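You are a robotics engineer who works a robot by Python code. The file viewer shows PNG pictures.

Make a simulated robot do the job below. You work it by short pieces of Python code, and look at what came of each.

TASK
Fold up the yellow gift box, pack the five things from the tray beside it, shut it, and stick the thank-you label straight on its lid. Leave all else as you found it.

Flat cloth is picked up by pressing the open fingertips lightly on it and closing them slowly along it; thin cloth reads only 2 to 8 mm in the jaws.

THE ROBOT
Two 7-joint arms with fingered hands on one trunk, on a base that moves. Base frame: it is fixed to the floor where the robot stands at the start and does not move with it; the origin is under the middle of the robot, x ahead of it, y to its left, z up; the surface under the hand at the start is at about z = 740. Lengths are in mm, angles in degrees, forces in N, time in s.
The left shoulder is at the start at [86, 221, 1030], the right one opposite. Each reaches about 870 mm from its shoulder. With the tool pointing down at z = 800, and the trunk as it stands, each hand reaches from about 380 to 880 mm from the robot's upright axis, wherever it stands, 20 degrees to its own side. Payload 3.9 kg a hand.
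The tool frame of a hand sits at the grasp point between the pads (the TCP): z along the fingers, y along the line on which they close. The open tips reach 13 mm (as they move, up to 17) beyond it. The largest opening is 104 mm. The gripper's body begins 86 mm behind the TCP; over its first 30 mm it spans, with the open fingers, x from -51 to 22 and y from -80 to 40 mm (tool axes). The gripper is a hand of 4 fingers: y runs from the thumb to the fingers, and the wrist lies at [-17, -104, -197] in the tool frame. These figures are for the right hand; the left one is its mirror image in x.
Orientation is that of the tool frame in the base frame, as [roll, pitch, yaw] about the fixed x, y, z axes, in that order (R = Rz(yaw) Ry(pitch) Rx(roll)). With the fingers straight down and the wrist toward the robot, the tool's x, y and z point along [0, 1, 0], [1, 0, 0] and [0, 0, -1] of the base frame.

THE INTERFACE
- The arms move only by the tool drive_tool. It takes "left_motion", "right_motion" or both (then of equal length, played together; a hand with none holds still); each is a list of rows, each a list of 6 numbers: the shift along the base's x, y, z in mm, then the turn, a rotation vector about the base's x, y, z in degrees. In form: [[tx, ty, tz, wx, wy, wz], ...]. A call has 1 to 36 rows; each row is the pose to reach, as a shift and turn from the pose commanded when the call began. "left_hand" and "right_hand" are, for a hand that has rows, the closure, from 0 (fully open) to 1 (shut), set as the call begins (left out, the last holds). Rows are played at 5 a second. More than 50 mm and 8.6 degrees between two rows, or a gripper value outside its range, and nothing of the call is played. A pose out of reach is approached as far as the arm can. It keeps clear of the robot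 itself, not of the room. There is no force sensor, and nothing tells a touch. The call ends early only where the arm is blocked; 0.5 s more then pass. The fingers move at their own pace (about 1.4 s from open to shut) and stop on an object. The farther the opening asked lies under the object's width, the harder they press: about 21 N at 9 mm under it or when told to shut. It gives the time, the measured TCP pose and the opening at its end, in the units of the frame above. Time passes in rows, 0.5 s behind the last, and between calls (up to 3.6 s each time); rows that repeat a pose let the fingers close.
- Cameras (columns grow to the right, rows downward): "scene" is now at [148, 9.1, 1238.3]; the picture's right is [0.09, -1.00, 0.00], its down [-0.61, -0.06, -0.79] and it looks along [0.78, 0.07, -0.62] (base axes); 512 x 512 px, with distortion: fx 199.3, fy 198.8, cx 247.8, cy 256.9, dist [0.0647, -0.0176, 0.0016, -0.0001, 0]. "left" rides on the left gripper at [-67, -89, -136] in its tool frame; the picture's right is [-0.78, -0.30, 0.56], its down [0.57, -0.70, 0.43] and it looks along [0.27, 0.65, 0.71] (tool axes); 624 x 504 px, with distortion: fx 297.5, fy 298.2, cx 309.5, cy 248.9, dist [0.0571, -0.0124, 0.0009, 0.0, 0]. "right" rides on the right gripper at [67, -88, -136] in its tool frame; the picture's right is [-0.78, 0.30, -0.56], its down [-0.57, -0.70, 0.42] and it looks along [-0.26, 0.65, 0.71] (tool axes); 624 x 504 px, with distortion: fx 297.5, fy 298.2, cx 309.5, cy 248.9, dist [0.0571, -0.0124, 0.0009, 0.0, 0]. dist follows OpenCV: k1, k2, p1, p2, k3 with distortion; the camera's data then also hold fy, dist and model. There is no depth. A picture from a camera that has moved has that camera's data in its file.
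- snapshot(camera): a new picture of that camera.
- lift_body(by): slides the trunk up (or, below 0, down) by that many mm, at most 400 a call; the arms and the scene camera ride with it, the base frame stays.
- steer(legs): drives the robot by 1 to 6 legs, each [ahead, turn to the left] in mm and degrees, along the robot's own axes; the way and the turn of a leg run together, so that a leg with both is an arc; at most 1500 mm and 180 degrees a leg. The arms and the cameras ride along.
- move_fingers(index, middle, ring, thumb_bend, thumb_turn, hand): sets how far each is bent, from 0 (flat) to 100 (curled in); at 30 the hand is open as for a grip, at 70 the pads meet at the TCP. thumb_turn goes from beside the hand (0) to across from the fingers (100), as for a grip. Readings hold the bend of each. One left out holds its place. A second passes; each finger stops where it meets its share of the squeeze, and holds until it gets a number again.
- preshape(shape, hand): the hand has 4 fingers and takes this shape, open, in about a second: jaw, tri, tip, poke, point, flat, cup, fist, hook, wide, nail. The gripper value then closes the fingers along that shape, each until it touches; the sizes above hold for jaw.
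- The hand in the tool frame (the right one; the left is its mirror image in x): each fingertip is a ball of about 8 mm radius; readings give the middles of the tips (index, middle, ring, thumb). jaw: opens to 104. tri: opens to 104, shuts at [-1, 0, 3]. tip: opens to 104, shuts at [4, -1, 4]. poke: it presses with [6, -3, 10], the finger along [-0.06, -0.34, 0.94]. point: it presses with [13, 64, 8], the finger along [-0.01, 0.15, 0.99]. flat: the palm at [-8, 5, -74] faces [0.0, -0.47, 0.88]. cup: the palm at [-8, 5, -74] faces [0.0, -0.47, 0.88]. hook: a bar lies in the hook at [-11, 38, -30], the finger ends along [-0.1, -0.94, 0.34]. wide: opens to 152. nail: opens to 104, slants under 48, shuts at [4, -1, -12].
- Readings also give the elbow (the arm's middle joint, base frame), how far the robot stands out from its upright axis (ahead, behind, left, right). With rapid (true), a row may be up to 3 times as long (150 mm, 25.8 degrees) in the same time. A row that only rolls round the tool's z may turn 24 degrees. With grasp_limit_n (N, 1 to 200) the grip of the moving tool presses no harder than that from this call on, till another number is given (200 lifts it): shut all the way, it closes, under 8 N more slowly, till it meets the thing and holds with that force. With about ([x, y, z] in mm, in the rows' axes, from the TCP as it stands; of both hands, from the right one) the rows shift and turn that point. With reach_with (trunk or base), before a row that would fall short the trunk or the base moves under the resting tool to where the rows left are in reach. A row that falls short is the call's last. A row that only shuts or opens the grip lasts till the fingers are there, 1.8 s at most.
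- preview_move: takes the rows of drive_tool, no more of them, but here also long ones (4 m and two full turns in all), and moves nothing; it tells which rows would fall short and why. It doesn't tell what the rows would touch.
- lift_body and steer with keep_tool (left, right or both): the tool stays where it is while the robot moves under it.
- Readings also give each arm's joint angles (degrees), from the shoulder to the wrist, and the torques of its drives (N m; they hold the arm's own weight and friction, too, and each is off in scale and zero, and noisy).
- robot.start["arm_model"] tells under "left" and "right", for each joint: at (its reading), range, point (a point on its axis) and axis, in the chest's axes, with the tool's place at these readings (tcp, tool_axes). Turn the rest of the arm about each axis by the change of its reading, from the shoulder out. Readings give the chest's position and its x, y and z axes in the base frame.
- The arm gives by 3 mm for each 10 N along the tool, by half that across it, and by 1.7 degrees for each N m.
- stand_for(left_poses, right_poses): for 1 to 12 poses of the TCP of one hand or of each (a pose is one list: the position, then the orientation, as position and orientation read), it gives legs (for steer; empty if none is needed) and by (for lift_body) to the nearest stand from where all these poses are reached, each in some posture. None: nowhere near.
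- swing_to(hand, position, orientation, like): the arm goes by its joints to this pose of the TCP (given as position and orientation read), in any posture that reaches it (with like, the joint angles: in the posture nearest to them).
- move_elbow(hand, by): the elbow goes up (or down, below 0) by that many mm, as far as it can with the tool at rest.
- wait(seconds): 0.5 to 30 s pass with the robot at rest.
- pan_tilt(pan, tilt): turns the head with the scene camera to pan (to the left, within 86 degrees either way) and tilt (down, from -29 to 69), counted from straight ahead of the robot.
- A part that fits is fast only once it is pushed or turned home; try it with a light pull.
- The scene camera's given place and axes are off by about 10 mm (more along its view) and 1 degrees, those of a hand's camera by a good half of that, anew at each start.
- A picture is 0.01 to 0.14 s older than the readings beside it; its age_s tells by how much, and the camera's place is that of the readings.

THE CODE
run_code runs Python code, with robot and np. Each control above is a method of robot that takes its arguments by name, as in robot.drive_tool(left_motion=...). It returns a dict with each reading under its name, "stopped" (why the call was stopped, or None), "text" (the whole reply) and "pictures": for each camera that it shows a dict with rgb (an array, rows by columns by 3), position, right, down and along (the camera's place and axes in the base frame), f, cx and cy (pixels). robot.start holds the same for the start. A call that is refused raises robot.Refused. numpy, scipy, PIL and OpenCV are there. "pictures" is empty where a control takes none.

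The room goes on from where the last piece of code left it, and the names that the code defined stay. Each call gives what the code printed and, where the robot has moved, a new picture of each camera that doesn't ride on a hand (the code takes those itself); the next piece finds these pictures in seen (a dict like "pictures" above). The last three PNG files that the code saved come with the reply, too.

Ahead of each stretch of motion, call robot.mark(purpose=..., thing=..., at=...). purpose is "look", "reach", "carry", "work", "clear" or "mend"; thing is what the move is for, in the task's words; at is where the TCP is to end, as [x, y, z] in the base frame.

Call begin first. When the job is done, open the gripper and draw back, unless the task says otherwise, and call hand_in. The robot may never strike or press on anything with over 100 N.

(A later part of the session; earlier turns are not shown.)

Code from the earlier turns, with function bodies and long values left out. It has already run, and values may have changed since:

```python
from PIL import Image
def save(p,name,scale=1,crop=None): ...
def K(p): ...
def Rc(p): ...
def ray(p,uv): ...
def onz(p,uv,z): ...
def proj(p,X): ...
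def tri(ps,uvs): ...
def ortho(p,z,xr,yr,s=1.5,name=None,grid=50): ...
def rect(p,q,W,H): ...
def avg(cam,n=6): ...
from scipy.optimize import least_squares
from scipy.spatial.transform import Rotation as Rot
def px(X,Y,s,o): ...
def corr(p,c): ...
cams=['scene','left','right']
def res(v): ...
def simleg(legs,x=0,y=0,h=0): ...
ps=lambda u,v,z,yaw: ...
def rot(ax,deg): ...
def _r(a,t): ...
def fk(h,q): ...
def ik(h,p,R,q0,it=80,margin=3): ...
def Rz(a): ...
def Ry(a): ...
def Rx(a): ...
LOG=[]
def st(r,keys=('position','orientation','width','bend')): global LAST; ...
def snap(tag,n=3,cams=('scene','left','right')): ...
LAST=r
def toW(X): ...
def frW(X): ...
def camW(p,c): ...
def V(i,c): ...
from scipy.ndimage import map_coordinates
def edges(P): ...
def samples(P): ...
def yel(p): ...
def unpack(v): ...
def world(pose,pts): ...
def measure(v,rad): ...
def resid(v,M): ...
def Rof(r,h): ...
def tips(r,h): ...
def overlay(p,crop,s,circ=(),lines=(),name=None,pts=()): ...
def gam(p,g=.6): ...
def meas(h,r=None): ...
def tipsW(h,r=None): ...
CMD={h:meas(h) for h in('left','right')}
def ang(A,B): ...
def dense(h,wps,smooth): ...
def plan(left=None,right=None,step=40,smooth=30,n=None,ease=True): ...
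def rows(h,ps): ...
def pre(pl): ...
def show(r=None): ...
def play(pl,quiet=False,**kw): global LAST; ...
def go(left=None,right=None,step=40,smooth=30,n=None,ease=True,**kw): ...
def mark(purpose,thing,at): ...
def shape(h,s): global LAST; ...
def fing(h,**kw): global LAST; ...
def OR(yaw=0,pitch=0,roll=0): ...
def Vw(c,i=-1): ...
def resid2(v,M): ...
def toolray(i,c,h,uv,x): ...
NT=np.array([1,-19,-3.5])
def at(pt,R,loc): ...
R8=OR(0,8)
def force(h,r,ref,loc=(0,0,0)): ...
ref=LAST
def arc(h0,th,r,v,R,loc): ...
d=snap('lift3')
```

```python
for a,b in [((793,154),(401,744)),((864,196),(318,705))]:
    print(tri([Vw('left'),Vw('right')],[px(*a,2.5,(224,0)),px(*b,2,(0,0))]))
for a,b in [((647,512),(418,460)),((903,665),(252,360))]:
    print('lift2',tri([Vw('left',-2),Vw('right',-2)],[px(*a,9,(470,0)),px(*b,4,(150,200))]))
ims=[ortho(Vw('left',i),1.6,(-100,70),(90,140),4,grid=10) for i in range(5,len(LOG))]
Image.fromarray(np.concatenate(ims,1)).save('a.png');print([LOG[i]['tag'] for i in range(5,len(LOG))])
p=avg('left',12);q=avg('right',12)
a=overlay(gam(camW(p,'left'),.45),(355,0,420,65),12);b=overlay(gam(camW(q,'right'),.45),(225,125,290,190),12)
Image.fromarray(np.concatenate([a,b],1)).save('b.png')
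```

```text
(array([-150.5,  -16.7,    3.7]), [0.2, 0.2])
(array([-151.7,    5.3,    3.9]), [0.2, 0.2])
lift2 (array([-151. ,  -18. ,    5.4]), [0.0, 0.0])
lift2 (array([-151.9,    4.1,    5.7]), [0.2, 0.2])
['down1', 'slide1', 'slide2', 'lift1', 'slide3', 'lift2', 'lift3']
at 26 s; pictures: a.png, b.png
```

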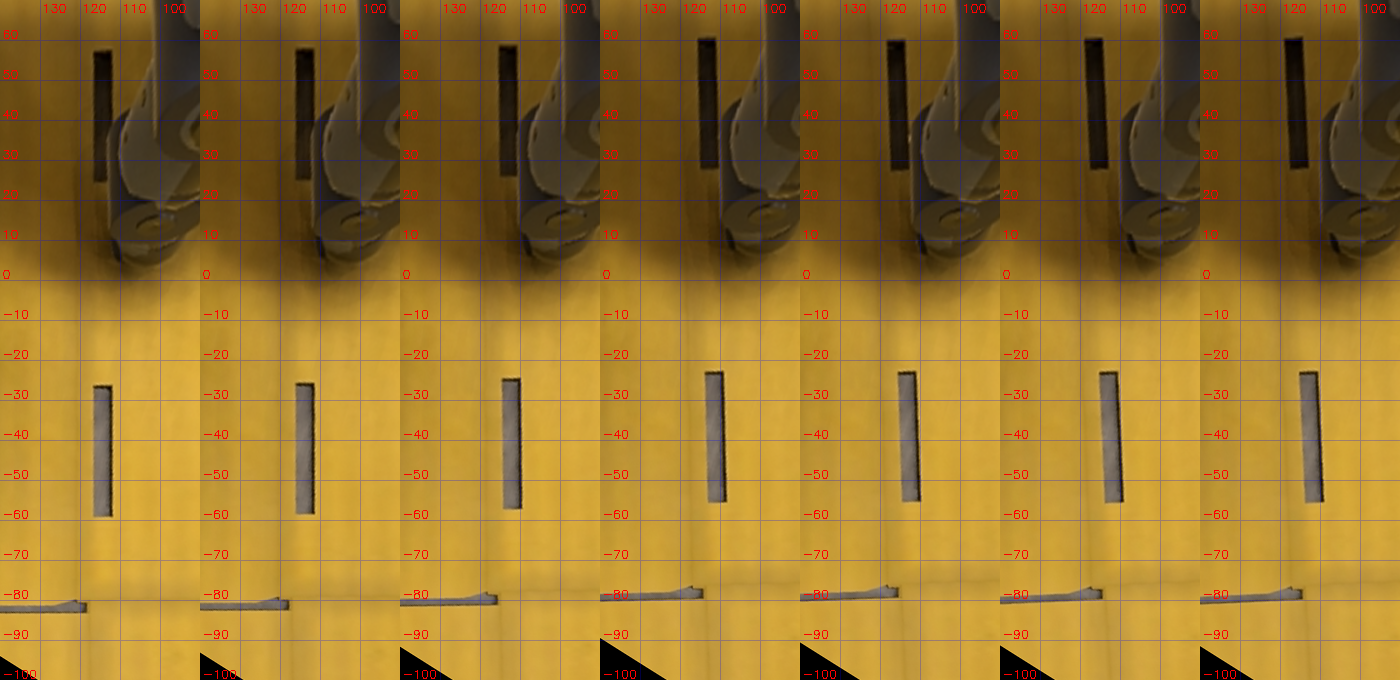

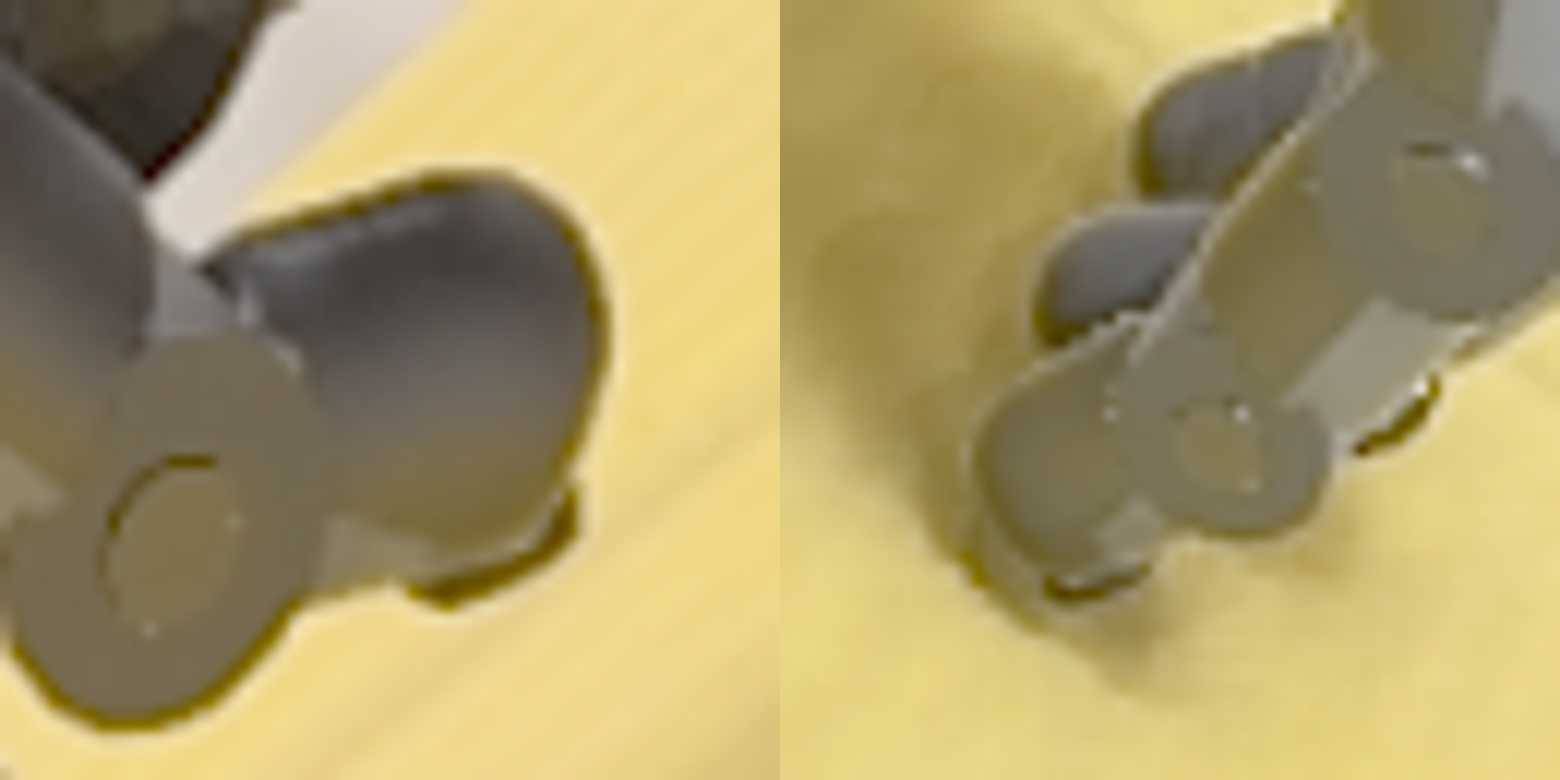

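```python
mark('mend','yellow gift box',[-135,-20,30])
go(right=[([-138,-35,40],OR(0,14)),([-140,-30,24],OR(0,16))],n=5,smooth=10,right_hand=.44)
print(LAST['right_fingertips'])
d=snap('steep',6)
overlay(gam(Vw('left'),.5),(470,0,624,130),8,[(x,8) for x in tipsW('right')],name='a.png')
overlay(gam(Vw('right'),.6),(150,200,420,504),4,[(x,8) for x in tipsW('right')],name='b.png');
```

```text
t=28.1 stop=None
 left: p=[16.6 66.9 13.3] err=[-0.4 -1.1  5.3] [-0.1 -0.1  0.3] w=54.3 bend=[48.0, 49.0, 48.0, 50.0, 100.0] elbow=[-285.  357.  204.]
    tips=[[13.8, 29.0, 9.3], [34.2, 34.1, 9.3], [55.8, 36.7, 13.8], [10.6, 101.6, 11.0]]
    q=[38.2, 33.1, -39.7, 90.4, 71.6, -68.0, -37.8] tq=[14.94, 3.75, 3.82, 4.63, -0.35, -0.62, 0.26]
 right: p=[-139.6  -30.7   21. ] err=[ 0.4 -0.7 -3. ] [-0.4  0.3 -0.1] w=58.2 bend=[52.0, 93.0, 95.0, 40.0, 100.0] elbow=[-530. -283.  100.]
    tips=[[-106.2, -20.4, 35.3], [-155.3, -41.7, 63.6], [-161.7, -60.3, 71.0], [-178.5, -29.2, 15.8]]
    q=[-9.1, 20.5, -53.0, 123.7, -37.7, -70.4, 56.6] tq=[4.16, -3.17, 1.79, 7.57, -1.24, 0.55, 0.05]
[[10.2, 36.0, -4.8], [-11.3, -3.6, -45.2], [-30.0, -7.8, -53.9], [1.5, -38.9, -5.5]]
at 28 s; pictures: scene, a.png, b.png
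```

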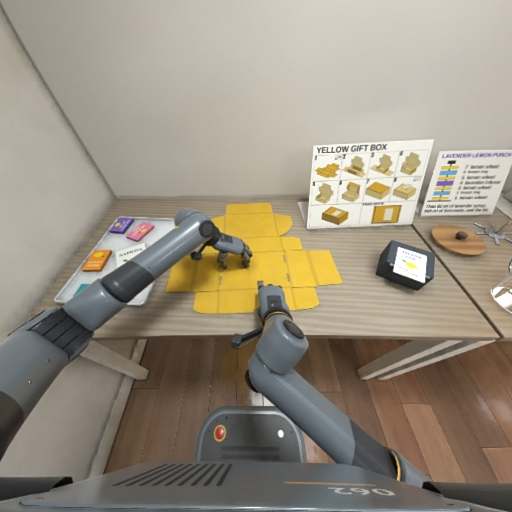

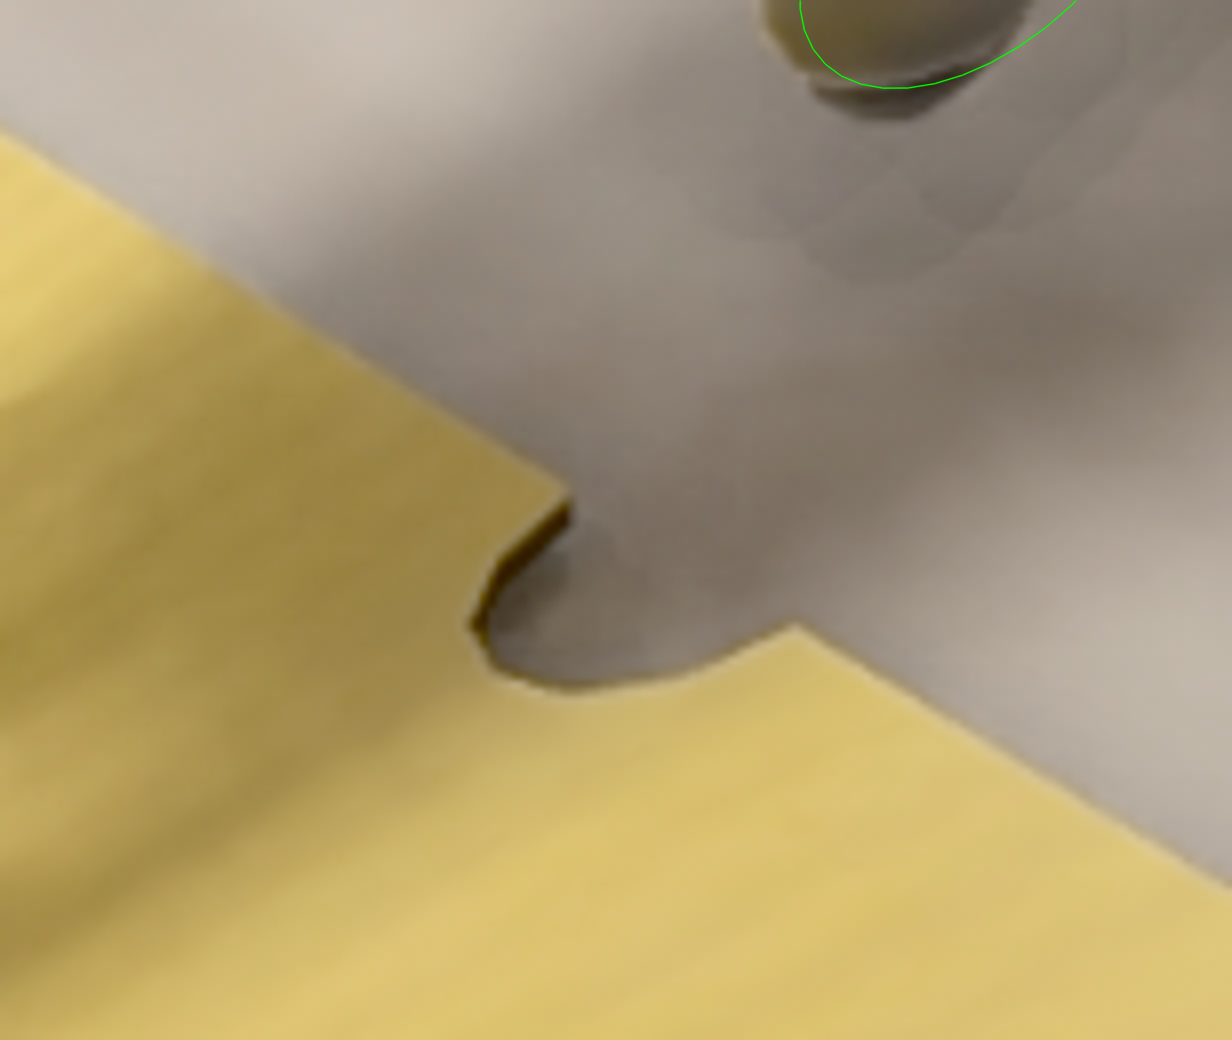

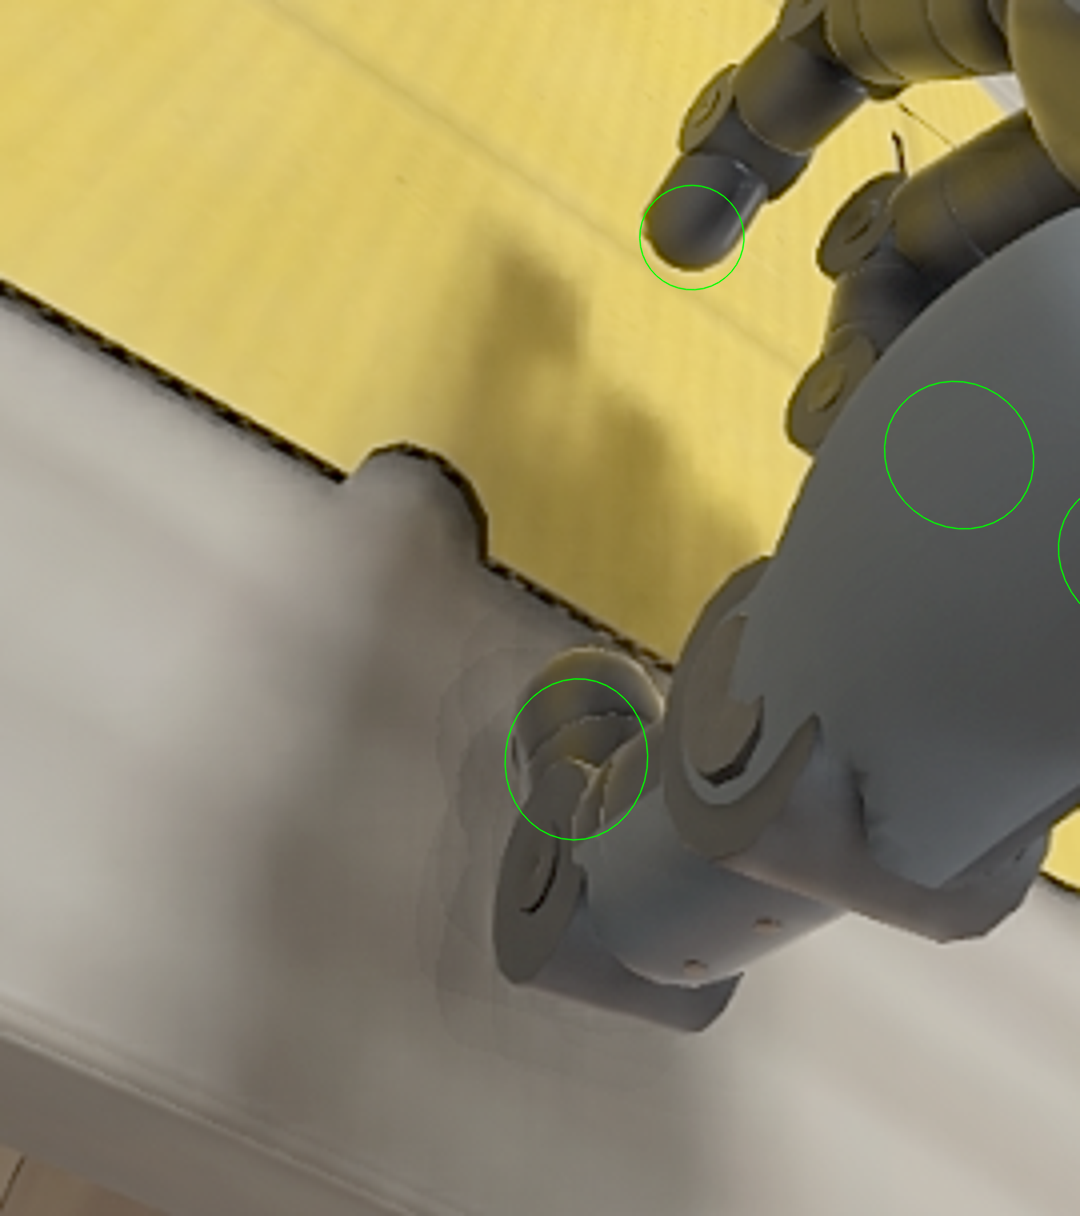

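```python
for x in (7,9):
    print(x,'IP',toolray(-1,'right','right',px(537,875,4,(150,200)),x),' before',toolray(4,'right','right',px(165,1130,5,(260,170)),x),' open',toolray(3,'right','right',px(195,1045,4,(230,150)),x))
for x in (0,1.5):
    print(x,'ball',toolray(-1,'right','right',px(592,722,4,(150,200)),x),' before',toolray(4,'right','right',px(267,912,5,(260,170)),x),' open nail tip',toolray(3,'right','right',px(138,1272,4,(230,150)),x))
print('nail front from left cam',toolray(-1,'left','right',px(850,112,8,(470,0)),2),toolray(-1,'left','right',px(890,121,8,(470,0)),6))
```

```text
7 IP [  7.  -53.7 -15.9]  before [  7.  -48.2 -19.2]  open [  7.  -52.5 -12. ]
9 IP [  9.  -54.6 -19.7]  before [  9.  -49.4 -23. ]  open [  9.  -53.6 -16. ]
0 ball [  0.  -34.1  -3.7]  before [  0.  -24.8 -12. ]  open nail tip [  0.  -69.1  -2.3]
1.5 ball [  1.5 -35.2  -6.6]  before [  1.5 -26.1 -14.7]  open nail tip [  1.5 -69.4  -5.1]
nail front from left cam [  2.  -34.8   3. ] [  6.  -34.5   2.2]
at 28 s; pictures: none, as the robot has not moved
```

```python
B2=np.array([1,-35,-5.6]);R4=OR(0,4)
mark('work','yellow gift box',at([-152,28,8],R4,B2)[0])
go(right=[at([-168,22,18],R4,B2),at([-166,28,9],R4,B2)],n=5,smooth=5)
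ref=LAST
go(right=[at([-152.5,28,8.5],R4,B2)],n=4)
print('F',force('left',LAST,ref),force('right',LAST,ref,B2),LAST['right_fingertips'])
d=snap('slide4',5)
overlay(gam(Vw('left'),.5),(500,30,624,170),8,name='a.png')
overlay(gam(Vw('right'),.6),(150,200,420,504),4,name='b.png');
```

```text
t=29.6 stop=None
 left: p=[16.6 66.9 13.3] err=[-0.4 -1.1  5.3] [-0.2 -0.2  0.2] w=54.5 bend=[48.0, 49.0, 48.0, 50.0, 100.0] elbow=[-285.  357.  202.]
    tips=[[13.7, 29.0, 9.3], [34.1, 34.1, 9.4], [55.7, 36.6, 14.0], [10.6, 101.6, 10.9]]
    q=[38.1, 33.0, -39.7, 90.2, 71.5, -67.9, -37.9] tq=[14.8, 3.4, 3.78, 4.29, -0.36, -0.55, 0.26]
 right: p=[-130.9   26.9    6.6] err=[-0.2 -0.1  0.8] [-0.4  0.1 -0.2] w=58.2 bend=[52.0, 93.0, 95.0, 40.0, 100.0] elbow=[-464. -238.   94.]
    tips=[[-95.2, 37.0, 13.8], [-137.6, 15.9, 51.5], [-142.4, -2.7, 60.1], [-170.0, 28.5, 9.5]]
    q=[3.5, 12.0, -55.9, 114.6, -25.0, -84.0, 56.3] tq=[6.11, -4.79, 2.04, 7.06, -1.27, 0.51, 0.02]
t=30.8 stop=None
 left: p=[16.6 66.9 13.3] err=[-0.4 -1.1  5.3] [-0.1 -0.2  0.3] w=54.5 bend=[48.0, 49.0, 48.0, 50.0, 100.0] elbow=[-285.  357.  202.]
    tips=[[13.8, 29.0, 9.2], [34.2, 34.1, 9.3], [55.8, 36.7, 13.9], [10.6, 101.6, 11.0]]
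    q=[38.1, 33.0, -39.8, 90.2, 71.5, -67.9, -37.9] tq=[15.13, 3.59, 3.72, 4.57, -0.33, -0.71, 0.27]
 right: p=[-117.5   26.7    4.7] err=[-0.3 -0.3 -0.6] [-0.2  0.1 -0.2] w=57.8 bend=[52.0, 93.0, 95.0, 40.0, 100.0] elbow=[-454. -237.   95.]
    tips=[[-81.8, 36.8, 11.9], [-124.2, 15.6, 49.6], [-129.0, -3.1, 58.1], [-156.8, 27.2, 8.1]]
    q=[4.9, 11.3, -54.4, 112.9, -23.5, -83.4, 55.5] tq=[6.21, -3.37, 2.35, 6.89, -1.49, 0.62, 0.18]
F [ 0.8 -0.7 -0.9] [-2.4  0.2  1.2] [[10.2, 36.0, -4.8], [-11.3, -3.6, -45.2], [-30.0, -7.8, -53.9], [0.4, -39.0, -6.0]]
at 31 s; pictures: scene, a.png, b.png
```

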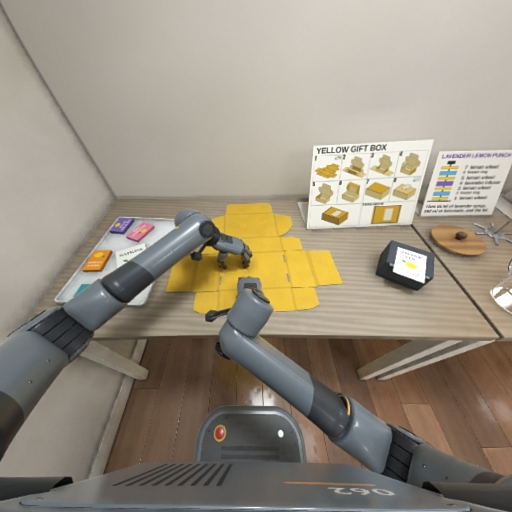

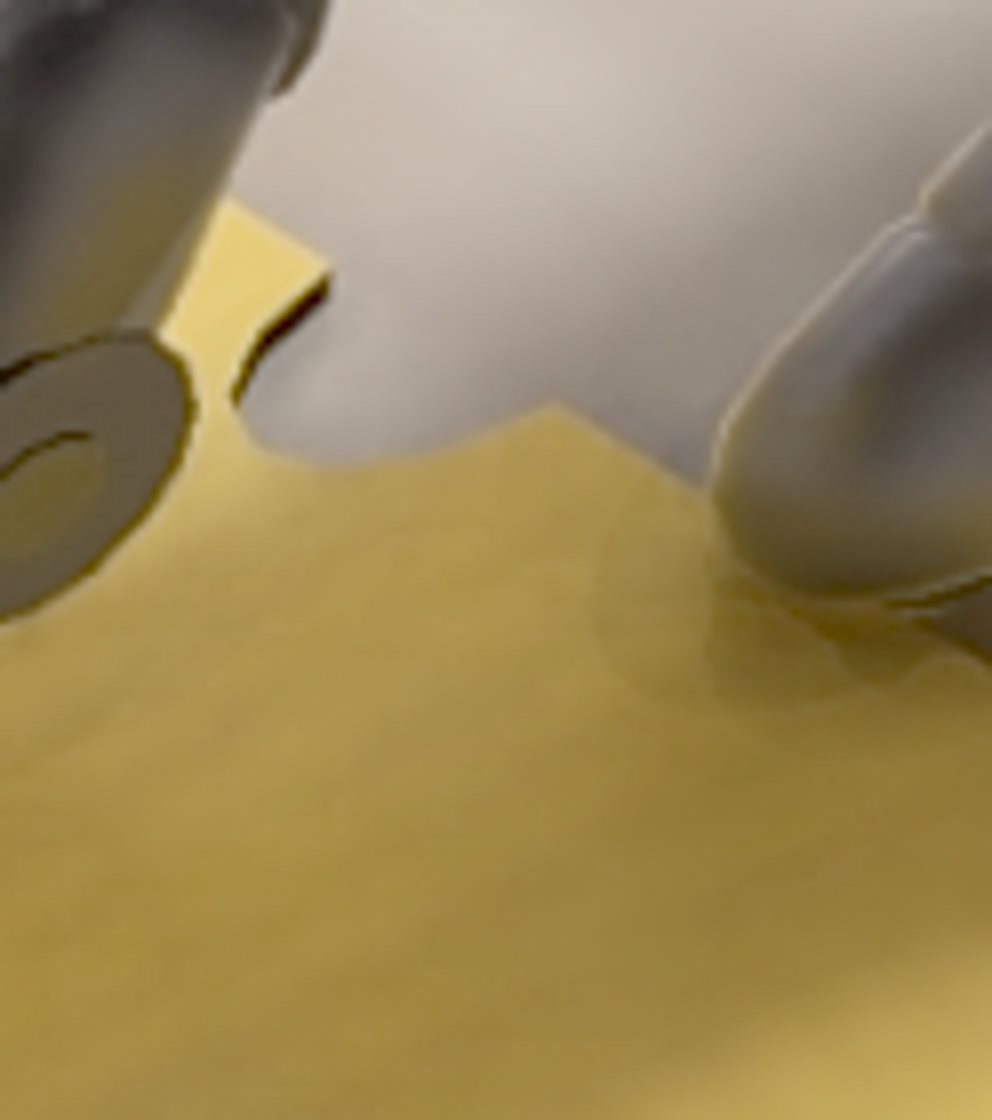

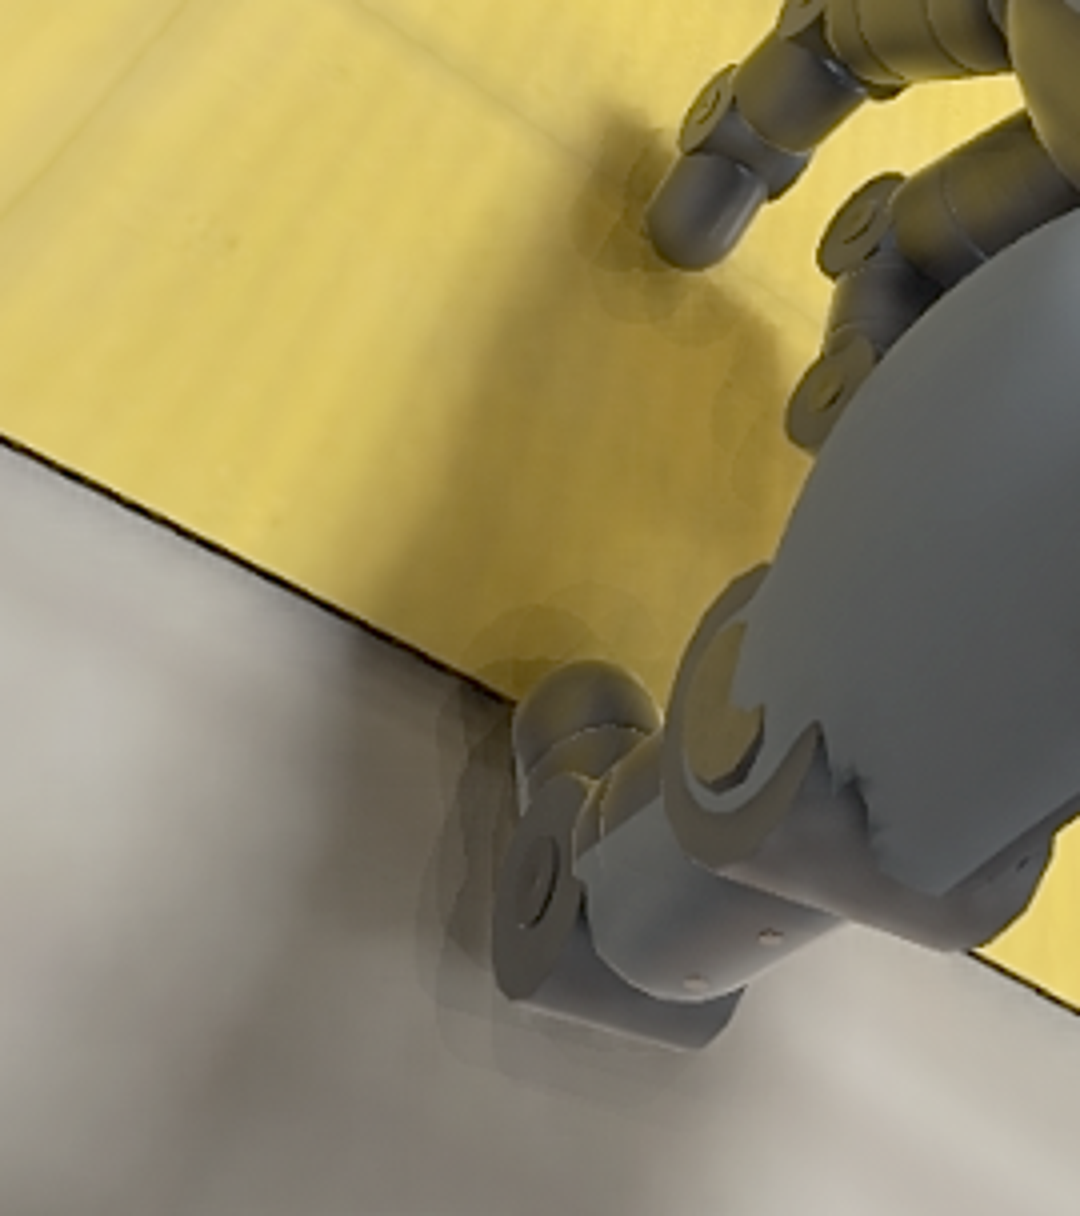

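```python
go(right=[at([-150.3,28,8.6],R4,B2),at([-150,28,13],R4,B2),at([-149,28,21],R4,B2)],n=5,smooth=1,ease=False)
print('F',force('left',LAST,ref),force('right',LAST,ref,B2),LAST['right_fingertips'])
d=snap('lift4',5)
overlay(gam(Vw('left'),.5),(500,30,624,170),8,name='a.png')
overlay(gam(Vw('right'),.6),(150,200,420,504),4,name='b.png');
```

```text
t=32.3 stop=None
 left: p=[16.7 67.1 13.3] err=[-0.3 -0.9  5.3] [-0.2 -0.3  0.2] w=54.9 bend=[48.0, 49.0, 48.0, 50.0, 100.0] elbow=[-285.  357.  202.]
    tips=[[13.8, 29.2, 9.4], [34.1, 33.6, 9.8], [55.8, 36.8, 14.1], [12.5, 102.9, 11.4]]
    q=[38.1, 33.0, -39.7, 90.3, 71.6, -67.9, -37.9] tq=[15.43, 3.29, 3.6, 4.34, -0.36, -0.67, 0.28]
 right: p=[-110.9   25.4   18.1] err=[ 2.8 -1.6  0.3] [-0.4 -0.2 -0.2] w=57.9 bend=[52.0, 93.0, 95.0, 40.0, 100.0] elbow=[-433. -246.  101.]
    tips=[[-75.3, 35.6, 25.5], [-117.8, 14.5, 63.0], [-122.7, -4.2, 71.5], [-148.4, 25.1, 21.8]]
    q=[8.8, 13.7, -55.5, 114.3, -20.3, -86.0, 57.8] tq=[7.37, -4.43, 2.8, 7.66, -1.32, 0.38, 0.01]
F [ 0.6 -0.4 -0.5] [ 0.6  0.8 -1.2] [[10.2, 36.0, -4.8], [-11.3, -3.6, -45.2], [-30.0, -7.8, -53.9], [-0.5, -37.2, -6.4]]
at 32 s; pictures: scene, a.png, b.png
```

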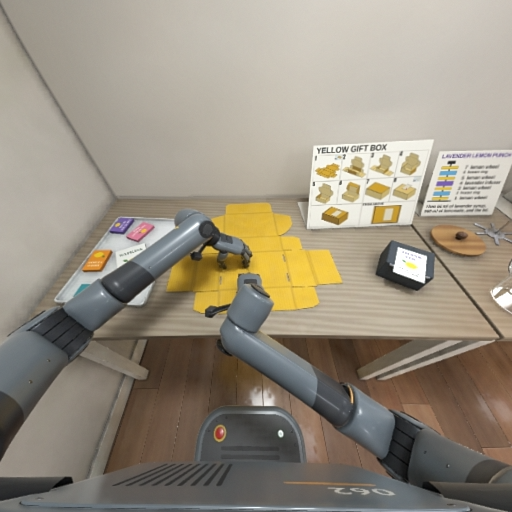

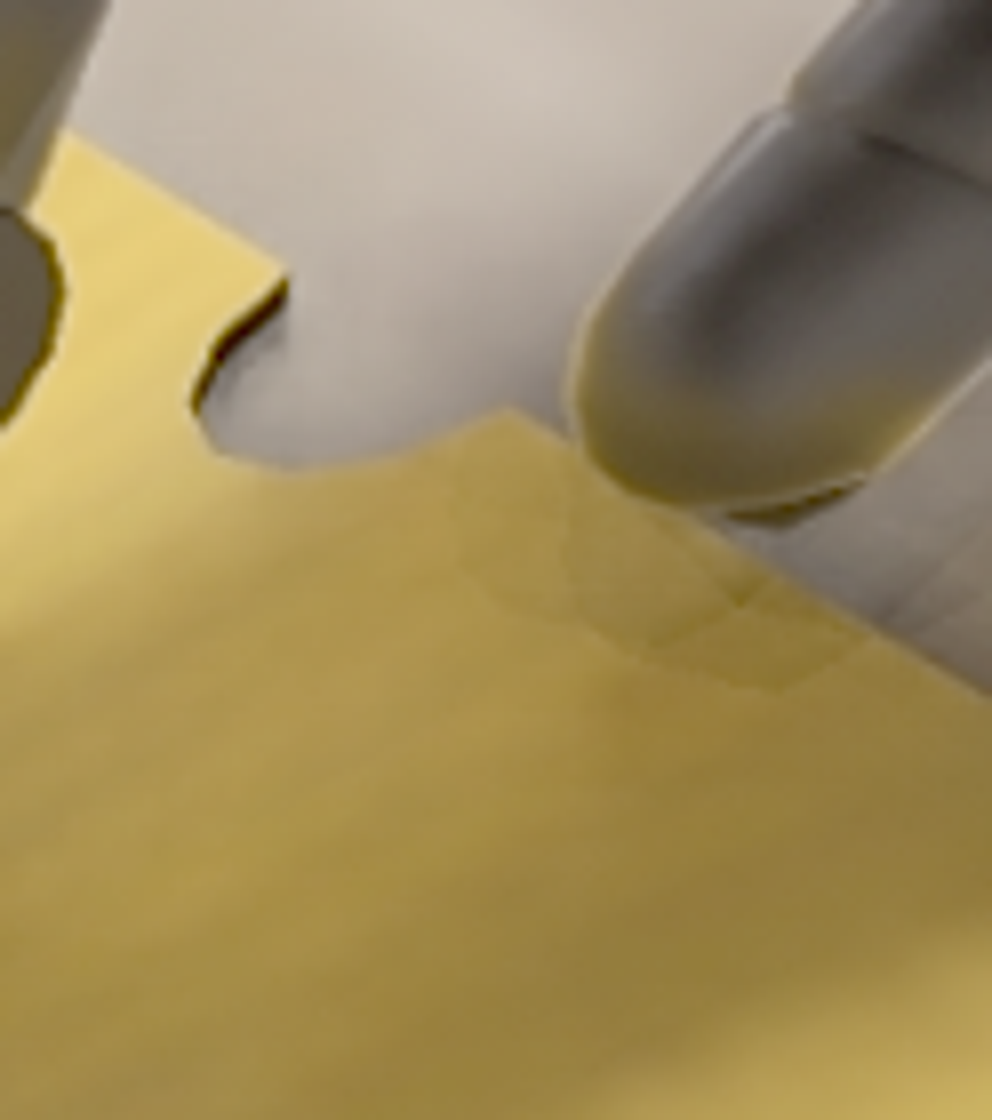

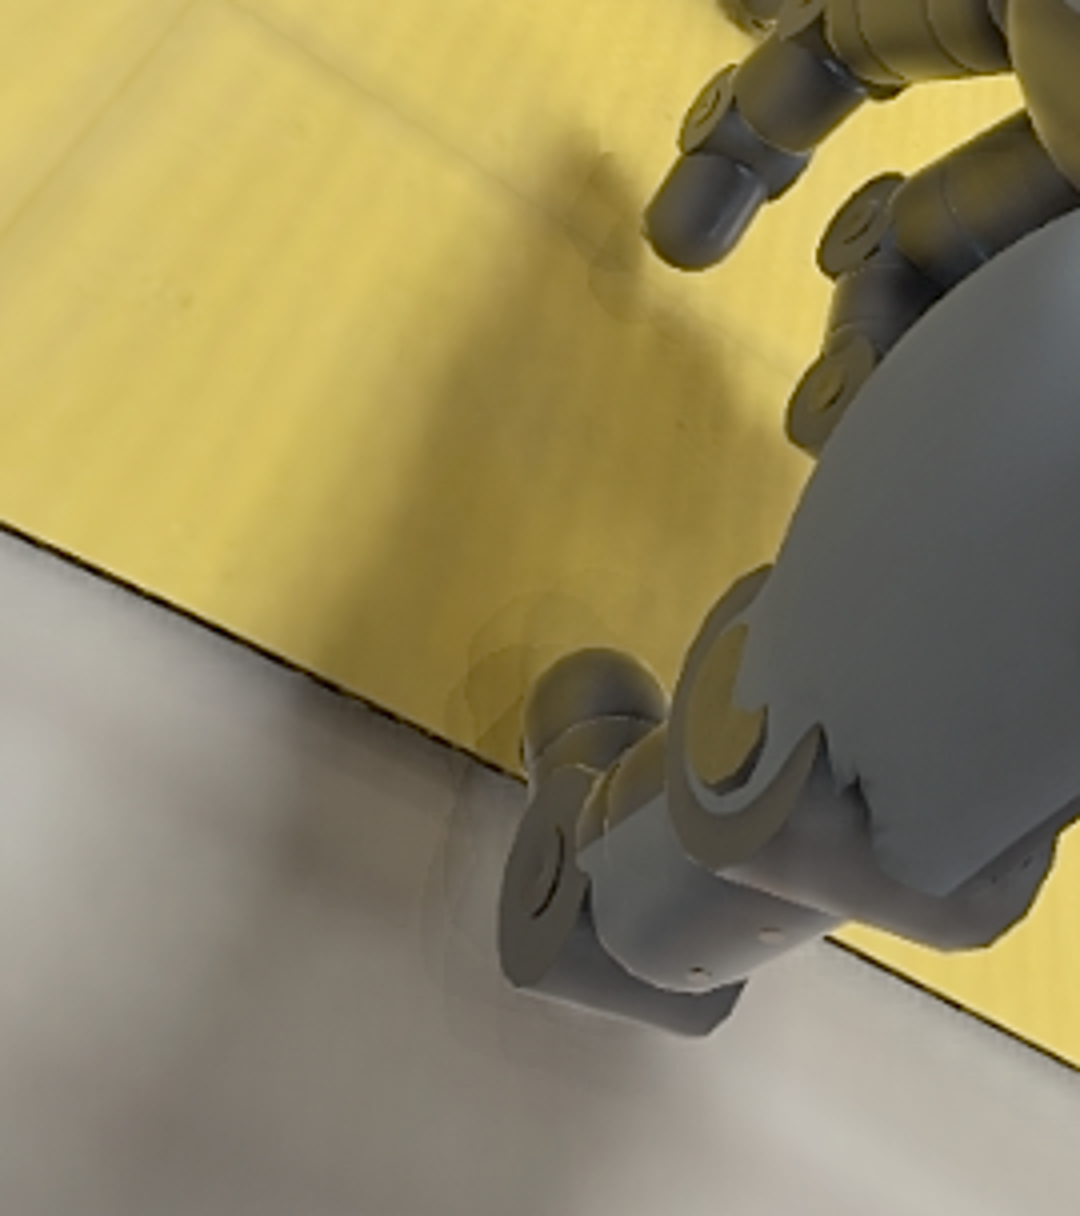

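```python
def Th(p,ax,deg):
    T=np.eye(4);R=rot(ax,deg);T[:3,:3]=R;T[:3,3]=np.array(p)-R@np.array(p);return T
AN=dict(F=0,B=0,L=0,T=0,eFL=0,eFR=0,eBL=0,eBR=0,oL=0,sL=0,iL=0,oR=0,sR=0,iR=0,wL=0,wR=0)
def panels(pose,A):
    # pose: u,v,yaw[,tilt about the table edge]; flat coordinates on the inner face
    a={**AN,**A};T0=np.eye(4);T0[:3,:3]=Rz(pose[2]);T0[:3,3]=[pose[0],pose[1],1.6]
    if len(pose)>3:T0=Th([UE,0,0],[0,-1,0],pose[3])@T0
    TT={'base':T0};G={'base':[(-79.5,-120),(79.5,-120),(79.5,120),(-79.5,120)]}
    TT['F']=T0@Th([-79.5,0,0],[0,1,0],a['F']);TT['B']=T0@Th([79.5,0,0],[0,-1,0],a['B'])
    TT['L']=TT['B']@Th([160,0,0],[0,-1,0],a['L']);TT['T']=TT['L']@Th([314,0,0],[0,-1,0],a['T'])
    G['F']=[(-79.5,-118),(-160,-118),(-160,-11),(-151,-6),(-151,6),(-160,11),(-160,118),(-79.5,118)];G['B']=[(79.5,-118),(160,-118),(160,118),(79.5,118)]
    G['L']=[(160,-109.5),(314,-109.5),(314,109.5),(160,109.5)];G['T']=[(314,-105),(372,-105),(384,-99),(389.5,-86),(389.5,86),(384,99),(372,105),(314,105)]
    for n,s in(('L',1),('R',-1)):
        ax=[s,0,0]
        TT['o'+n]=T0@Th([0,s*120,0],ax,a['o'+n]);TT['s'+n]=TT['o'+n]@Th([0,s*202,0],ax,a['s'+n]);TT['i'+n]=TT['s'+n]@Th([0,s*208,0],ax,a['i'+n])
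        G['o'+n]=[(-80.5,s*120),(80.5,s*120),(80.5,s*202),(-80.5,s*202)];G['s'+n]=[(-76.3,s*202),(76.3,s*202),(76.1,s*208),(-76.1,s*208)];G['i'+n]=[(-76.1,s*208),(76.1,s*208),(73.3,s*287.6),(-73.3,s*287.6)]
        for m,t in(('F',-1),('B',1)):
            TT['e'+m+n]=TT[m]@Th([0,s*118,0],ax,a['e'+m+n]);G['e'+m+n]=[(t*82.5,s*118),(t*82.5,s*188),(t*86,s*192.2),(t*142,s*192.2),(t*154.6,s*167),(t*157.7,s*118)]
        TT['w'+n]=TT['L']@Th([0,s*109.5,0],ax,a['w'+n]);G['w'+n]=[(162,s*109.5),(165,s*126),(177,s*145),(198,s*164),(227,s*181),(282.6,s*181),(307.3,s*109.5)]
    TT['slots']=T0
    return TT,G
def pt(pose,A,n,uv,off=0): return (panels(pose,A)[0][n]@np.array([uv[0],uv[1],off,1.]))[:3]
def wire(pose,A,only=None):
    TT,G=panels(pose,A);L=[(np.c_[np.array(g+g[:1]),np.zeros(len(g)+1),np.ones(len(g)+1)]@TT[n].T)[:,:3] for n,g in G.items() if not only or n in only]
    for s in(1,-1):
        for t in(1,-1): L.append((np.array([[t*25.7,s*114.5,0,1],[t*58.3,s*114.5,0,1]])@TT['base'].T)[:,:3])
    return L
def outl(pose,A,names,ds=6):
    TT,G=panels(pose,A);X=[];Tg=[];N=[]
    for n in names:
        g=np.array(G[n],float);c=g.mean(0)
        for p,q in zip(g,np.roll(g,-1,0)):
            L=np.linalg.norm(q-p);k=int(L/ds)
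            if k<2:continue
            t=(q-p)/L;nn=np.array([t[1],-t[0]]);nn*=np.sign(nn@((p+q)/2-c))
            for f in (np.arange(k)+1)/(k+1):
                X.append((TT[n]@np.r_[p+(q-p)*f,0,1])[:3]);Tg.append(TT[n][:3,:2]@t);N.append(TT[n][:3,:2]@nn)
    return np.array(X),np.array(Tg),np.array(N)
def fit(pose,A,free,i=-1,names=None,rads=(6,4,3),use=cams,verbose=True):
    pose=list(pose);A=dict(A);names=names or [n for n in panels(pose,A)[1] if n[0]!='s'];pk=['u','v','yaw','tilt']
    def setv(x):
        p=list(pose);a=dict(A)
        for k,val in zip(free,x):
            if k in pk:p[pk.index(k)]=val
            else:a[k]=val
        return p,a
    x=np.array([pose[pk.index(k)] if k in pk else A.get(k,0) for k in free],float);x0=x.copy()
    C={c:V(i,c) for c in use};Y={c:yel(C[c]) for c in use}
    for rad in rads:
        X,Tg,N=outl(*setv(x),names);MM={}
        for c,p in C.items():
            u=proj(p,X);t=proj(p,X+Tg)-u;o=proj(p,X+N)-u;n=np.c_[t[:,1],-t[:,0]];n/=np.linalg.norm(n,axis=1)[:,None]+1e-9;n*=np.sign((n*o).sum(1))[:,None]
            ss=np.arange(-rad,rad+.01,.25);H,Wd=Y[c].shape;m=[]
            for k in range(len(u)):
                if not(rad+2<u[k,0]<Wd-rad-2 and rad+2<u[k,1]<H-rad-2):continue
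                xy=u[k]+ss[:,None]*n[k];y=map_coordinates(Y[c],[xy[:,1],xy[:,0]],order=1);hi,lo=y[:3].mean(),y[-3:].mean()
                if hi<60 or lo>45 or lo<9:continue
                th=(hi+lo)/2;z=np.where((y[:-1]>=th)&(y[1:]<th))[0]
                if len(z)!=1:continue
                z=z[0];s_=ss[z]+.25*(y[z]-th)/(y[z]-y[z+1]);m.append([k,*(u[k]+s_*n[k]),*n[k]])
            MM[c]=np.array(m).reshape(-1,5)
        def f(x):
            X=outl(*setv(x),names)[0]
            return np.concatenate([((proj(C[c],X[m[:,0].astype(int)])-m[:,1:3])*m[:,3:5]).sum(1) for c,m in MM.items()]+[(x-x0)/30])
        s=least_squares(f,x,loss='cauchy',f_scale=.7,max_nfev=15);x=s.x
    if verbose:print({k:round(float(a),1) for k,a in zip(free,x)},{c:len(m) for c,m in MM.items()},'med',np.median(np.abs(s.fun)).round(2))
    return setv(x)
POSE,A=fit([10,0,2.5],{'F':1.5},['u','v','yaw','F'])
print('edge',onz(V(4,'right'),np.array([(5,768),(380,975)])/2,0).round(1),onz(V(3,'scene'),np.array([(200,848),(640,838),(1100,842)])/2.5,0).round(1))
ortho(V(4,'right'),0,(-250,-150),(-60,150),5,'a.png',10)
overlay(Vw('scene'),(130,170,380,360),5,lines=wire(POSE,A),name='b.png');
```

```text
{'u': 11.2, 'v': -0.1, 'yaw': 2.9, 'F': 0.5} {'scene': 253, 'left': 107, 'right': 120} med 0.18
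edge [[-213.8   40.8    0. ]
 [-220.9  -43.4    0. ]] [[-219.4  471.7    0. ]
 [-217.9   -4.3    0. ]
 [-216.  -492.5    0. ]]
at 32 s; pictures: a.png, b.png
```

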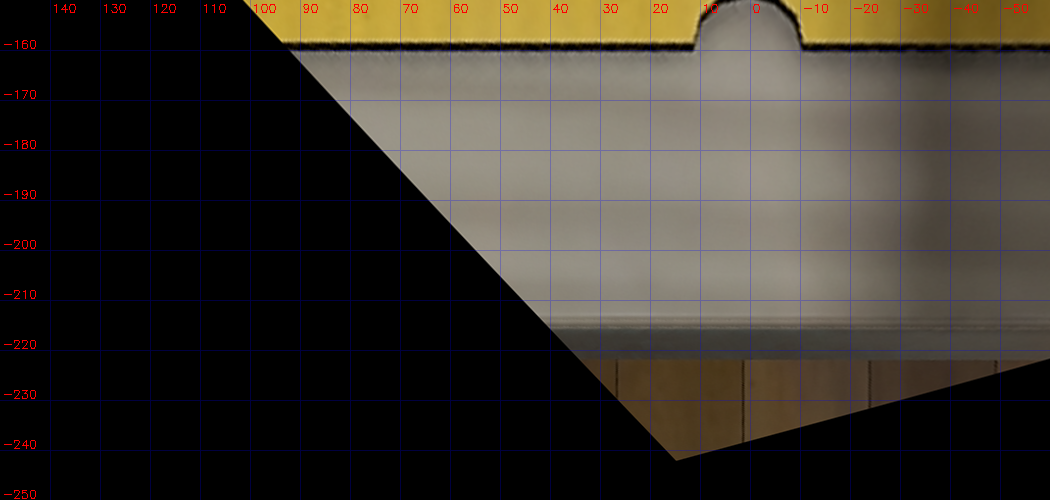

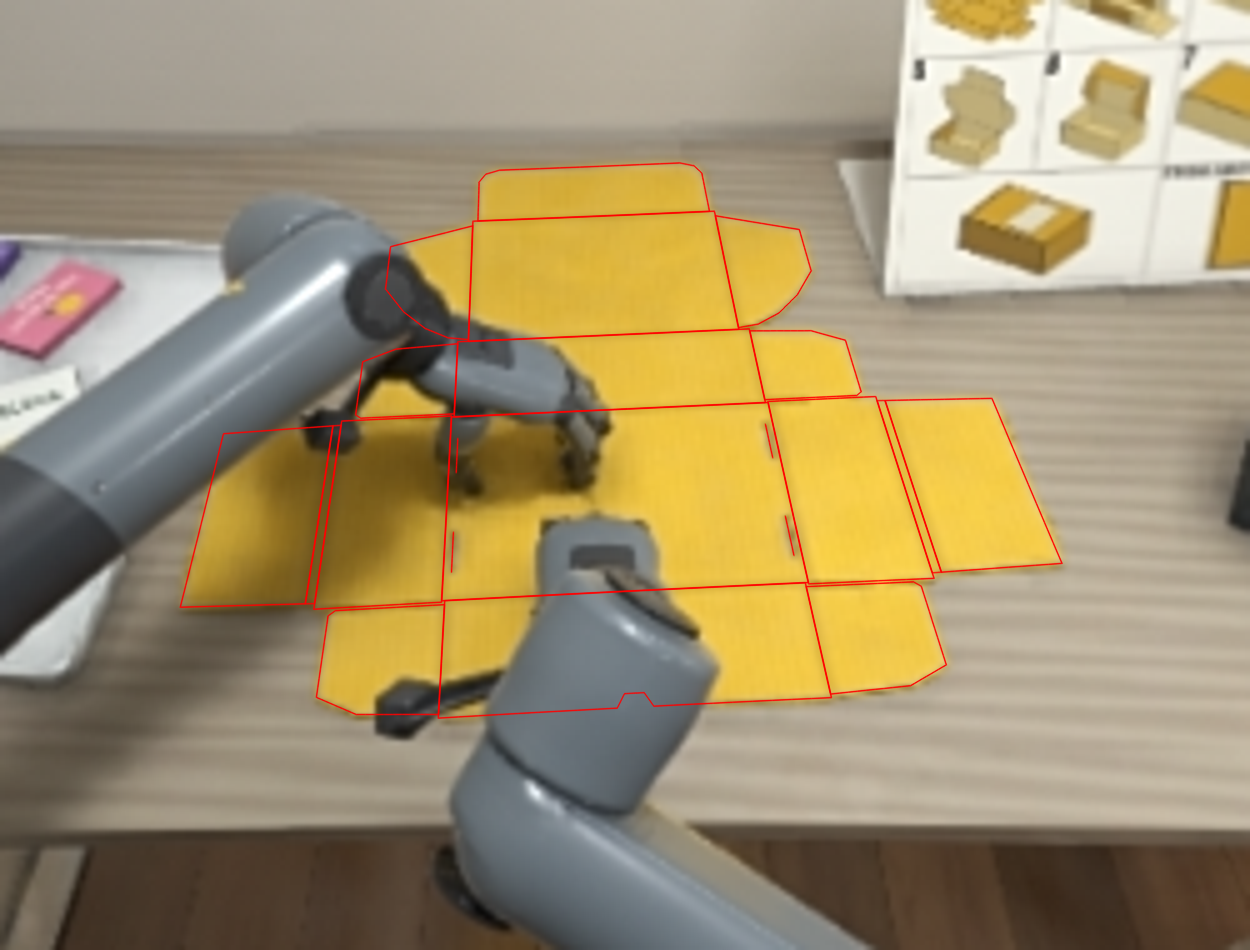

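```python
UE=-215.5
def ride(fn):
    global LAST
    b={h:meas(h) for h in CMD};r=fn();LAST=r
    for h in CMD:
        a=meas(h);dR=Rz(np.degrees(Rot.from_matrix(a[1]@b[h][1].T).as_rotvec())[2]);CMD[h]=(CMD[h][0]+a[0]-b[h][0],dR@CMD[h][1])
    show();print('chest',toW(r['chest position']).round(1),r['robot x, y, heading'])
mark('work','yellow gift box',[-108,68,10])
ride(lambda:robot.steer(legs=[[-125,0]]))
d=snap('drag1')
POSE,A=fit([POSE[0]+meas('left')[0][0]-16.7,POSE[1],POSE[2]],{'F':0},['u','v','yaw','F'],rads=(9,6,3))
overlay(Vw('scene'),(130,170,380,360),5,lines=wire(POSE,A),name='b.png');
```

```text
t=33.6 stop=None
 left: p=[-110.1   67.    14.1] err=[-0.3 -0.9  5.3] [-0.2  0.1  0.2] w=55.9 bend=[48.0, 49.0, 48.0, 50.0, 99.0] elbow=[-413.  359.  204.]
    tips=[[-113.1, 29.1, 10.2], [-92.9, 33.4, 10.4], [-71.1, 36.5, 14.6], [-118.2, 104.3, 11.6]]
    q=[38.0, 33.1, -39.7, 90.5, 71.7, -68.0, -37.8] tq=[16.6, 3.78, 4.65, 3.53, -0.77, 0.34, 0.12]
 right: p=[-237.3   26.5   16.1] err=[ 2.8 -1.6  0.3] [-0.4 -0.2 -0.2] w=57.9 bend=[52.0, 93.0, 95.0, 40.0, 100.0] elbow=[-557. -250.  101.]
    tips=[[-201.7, 36.6, 23.5], [-244.3, 15.5, 61.0], [-249.2, -3.1, 69.5], [-275.5, 26.8, 19.8]]
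    q=[8.8, 13.7, -55.4, 114.3, -20.3, -86.0, 57.8] tq=[7.23, -4.46, 2.76, 6.7, -1.2, 0.36, 0.03]
chest [-689.9   19.4  379.8] [-190.4, 182.6, 6.7]
{'u': -125.9, 'v': 2.4, 'yaw': 3.5, 'F': 0.0} {'scene': 31, 'left': 17, 'right': 30} med 0.22
at 34 s; pictures: scene, b.png
```

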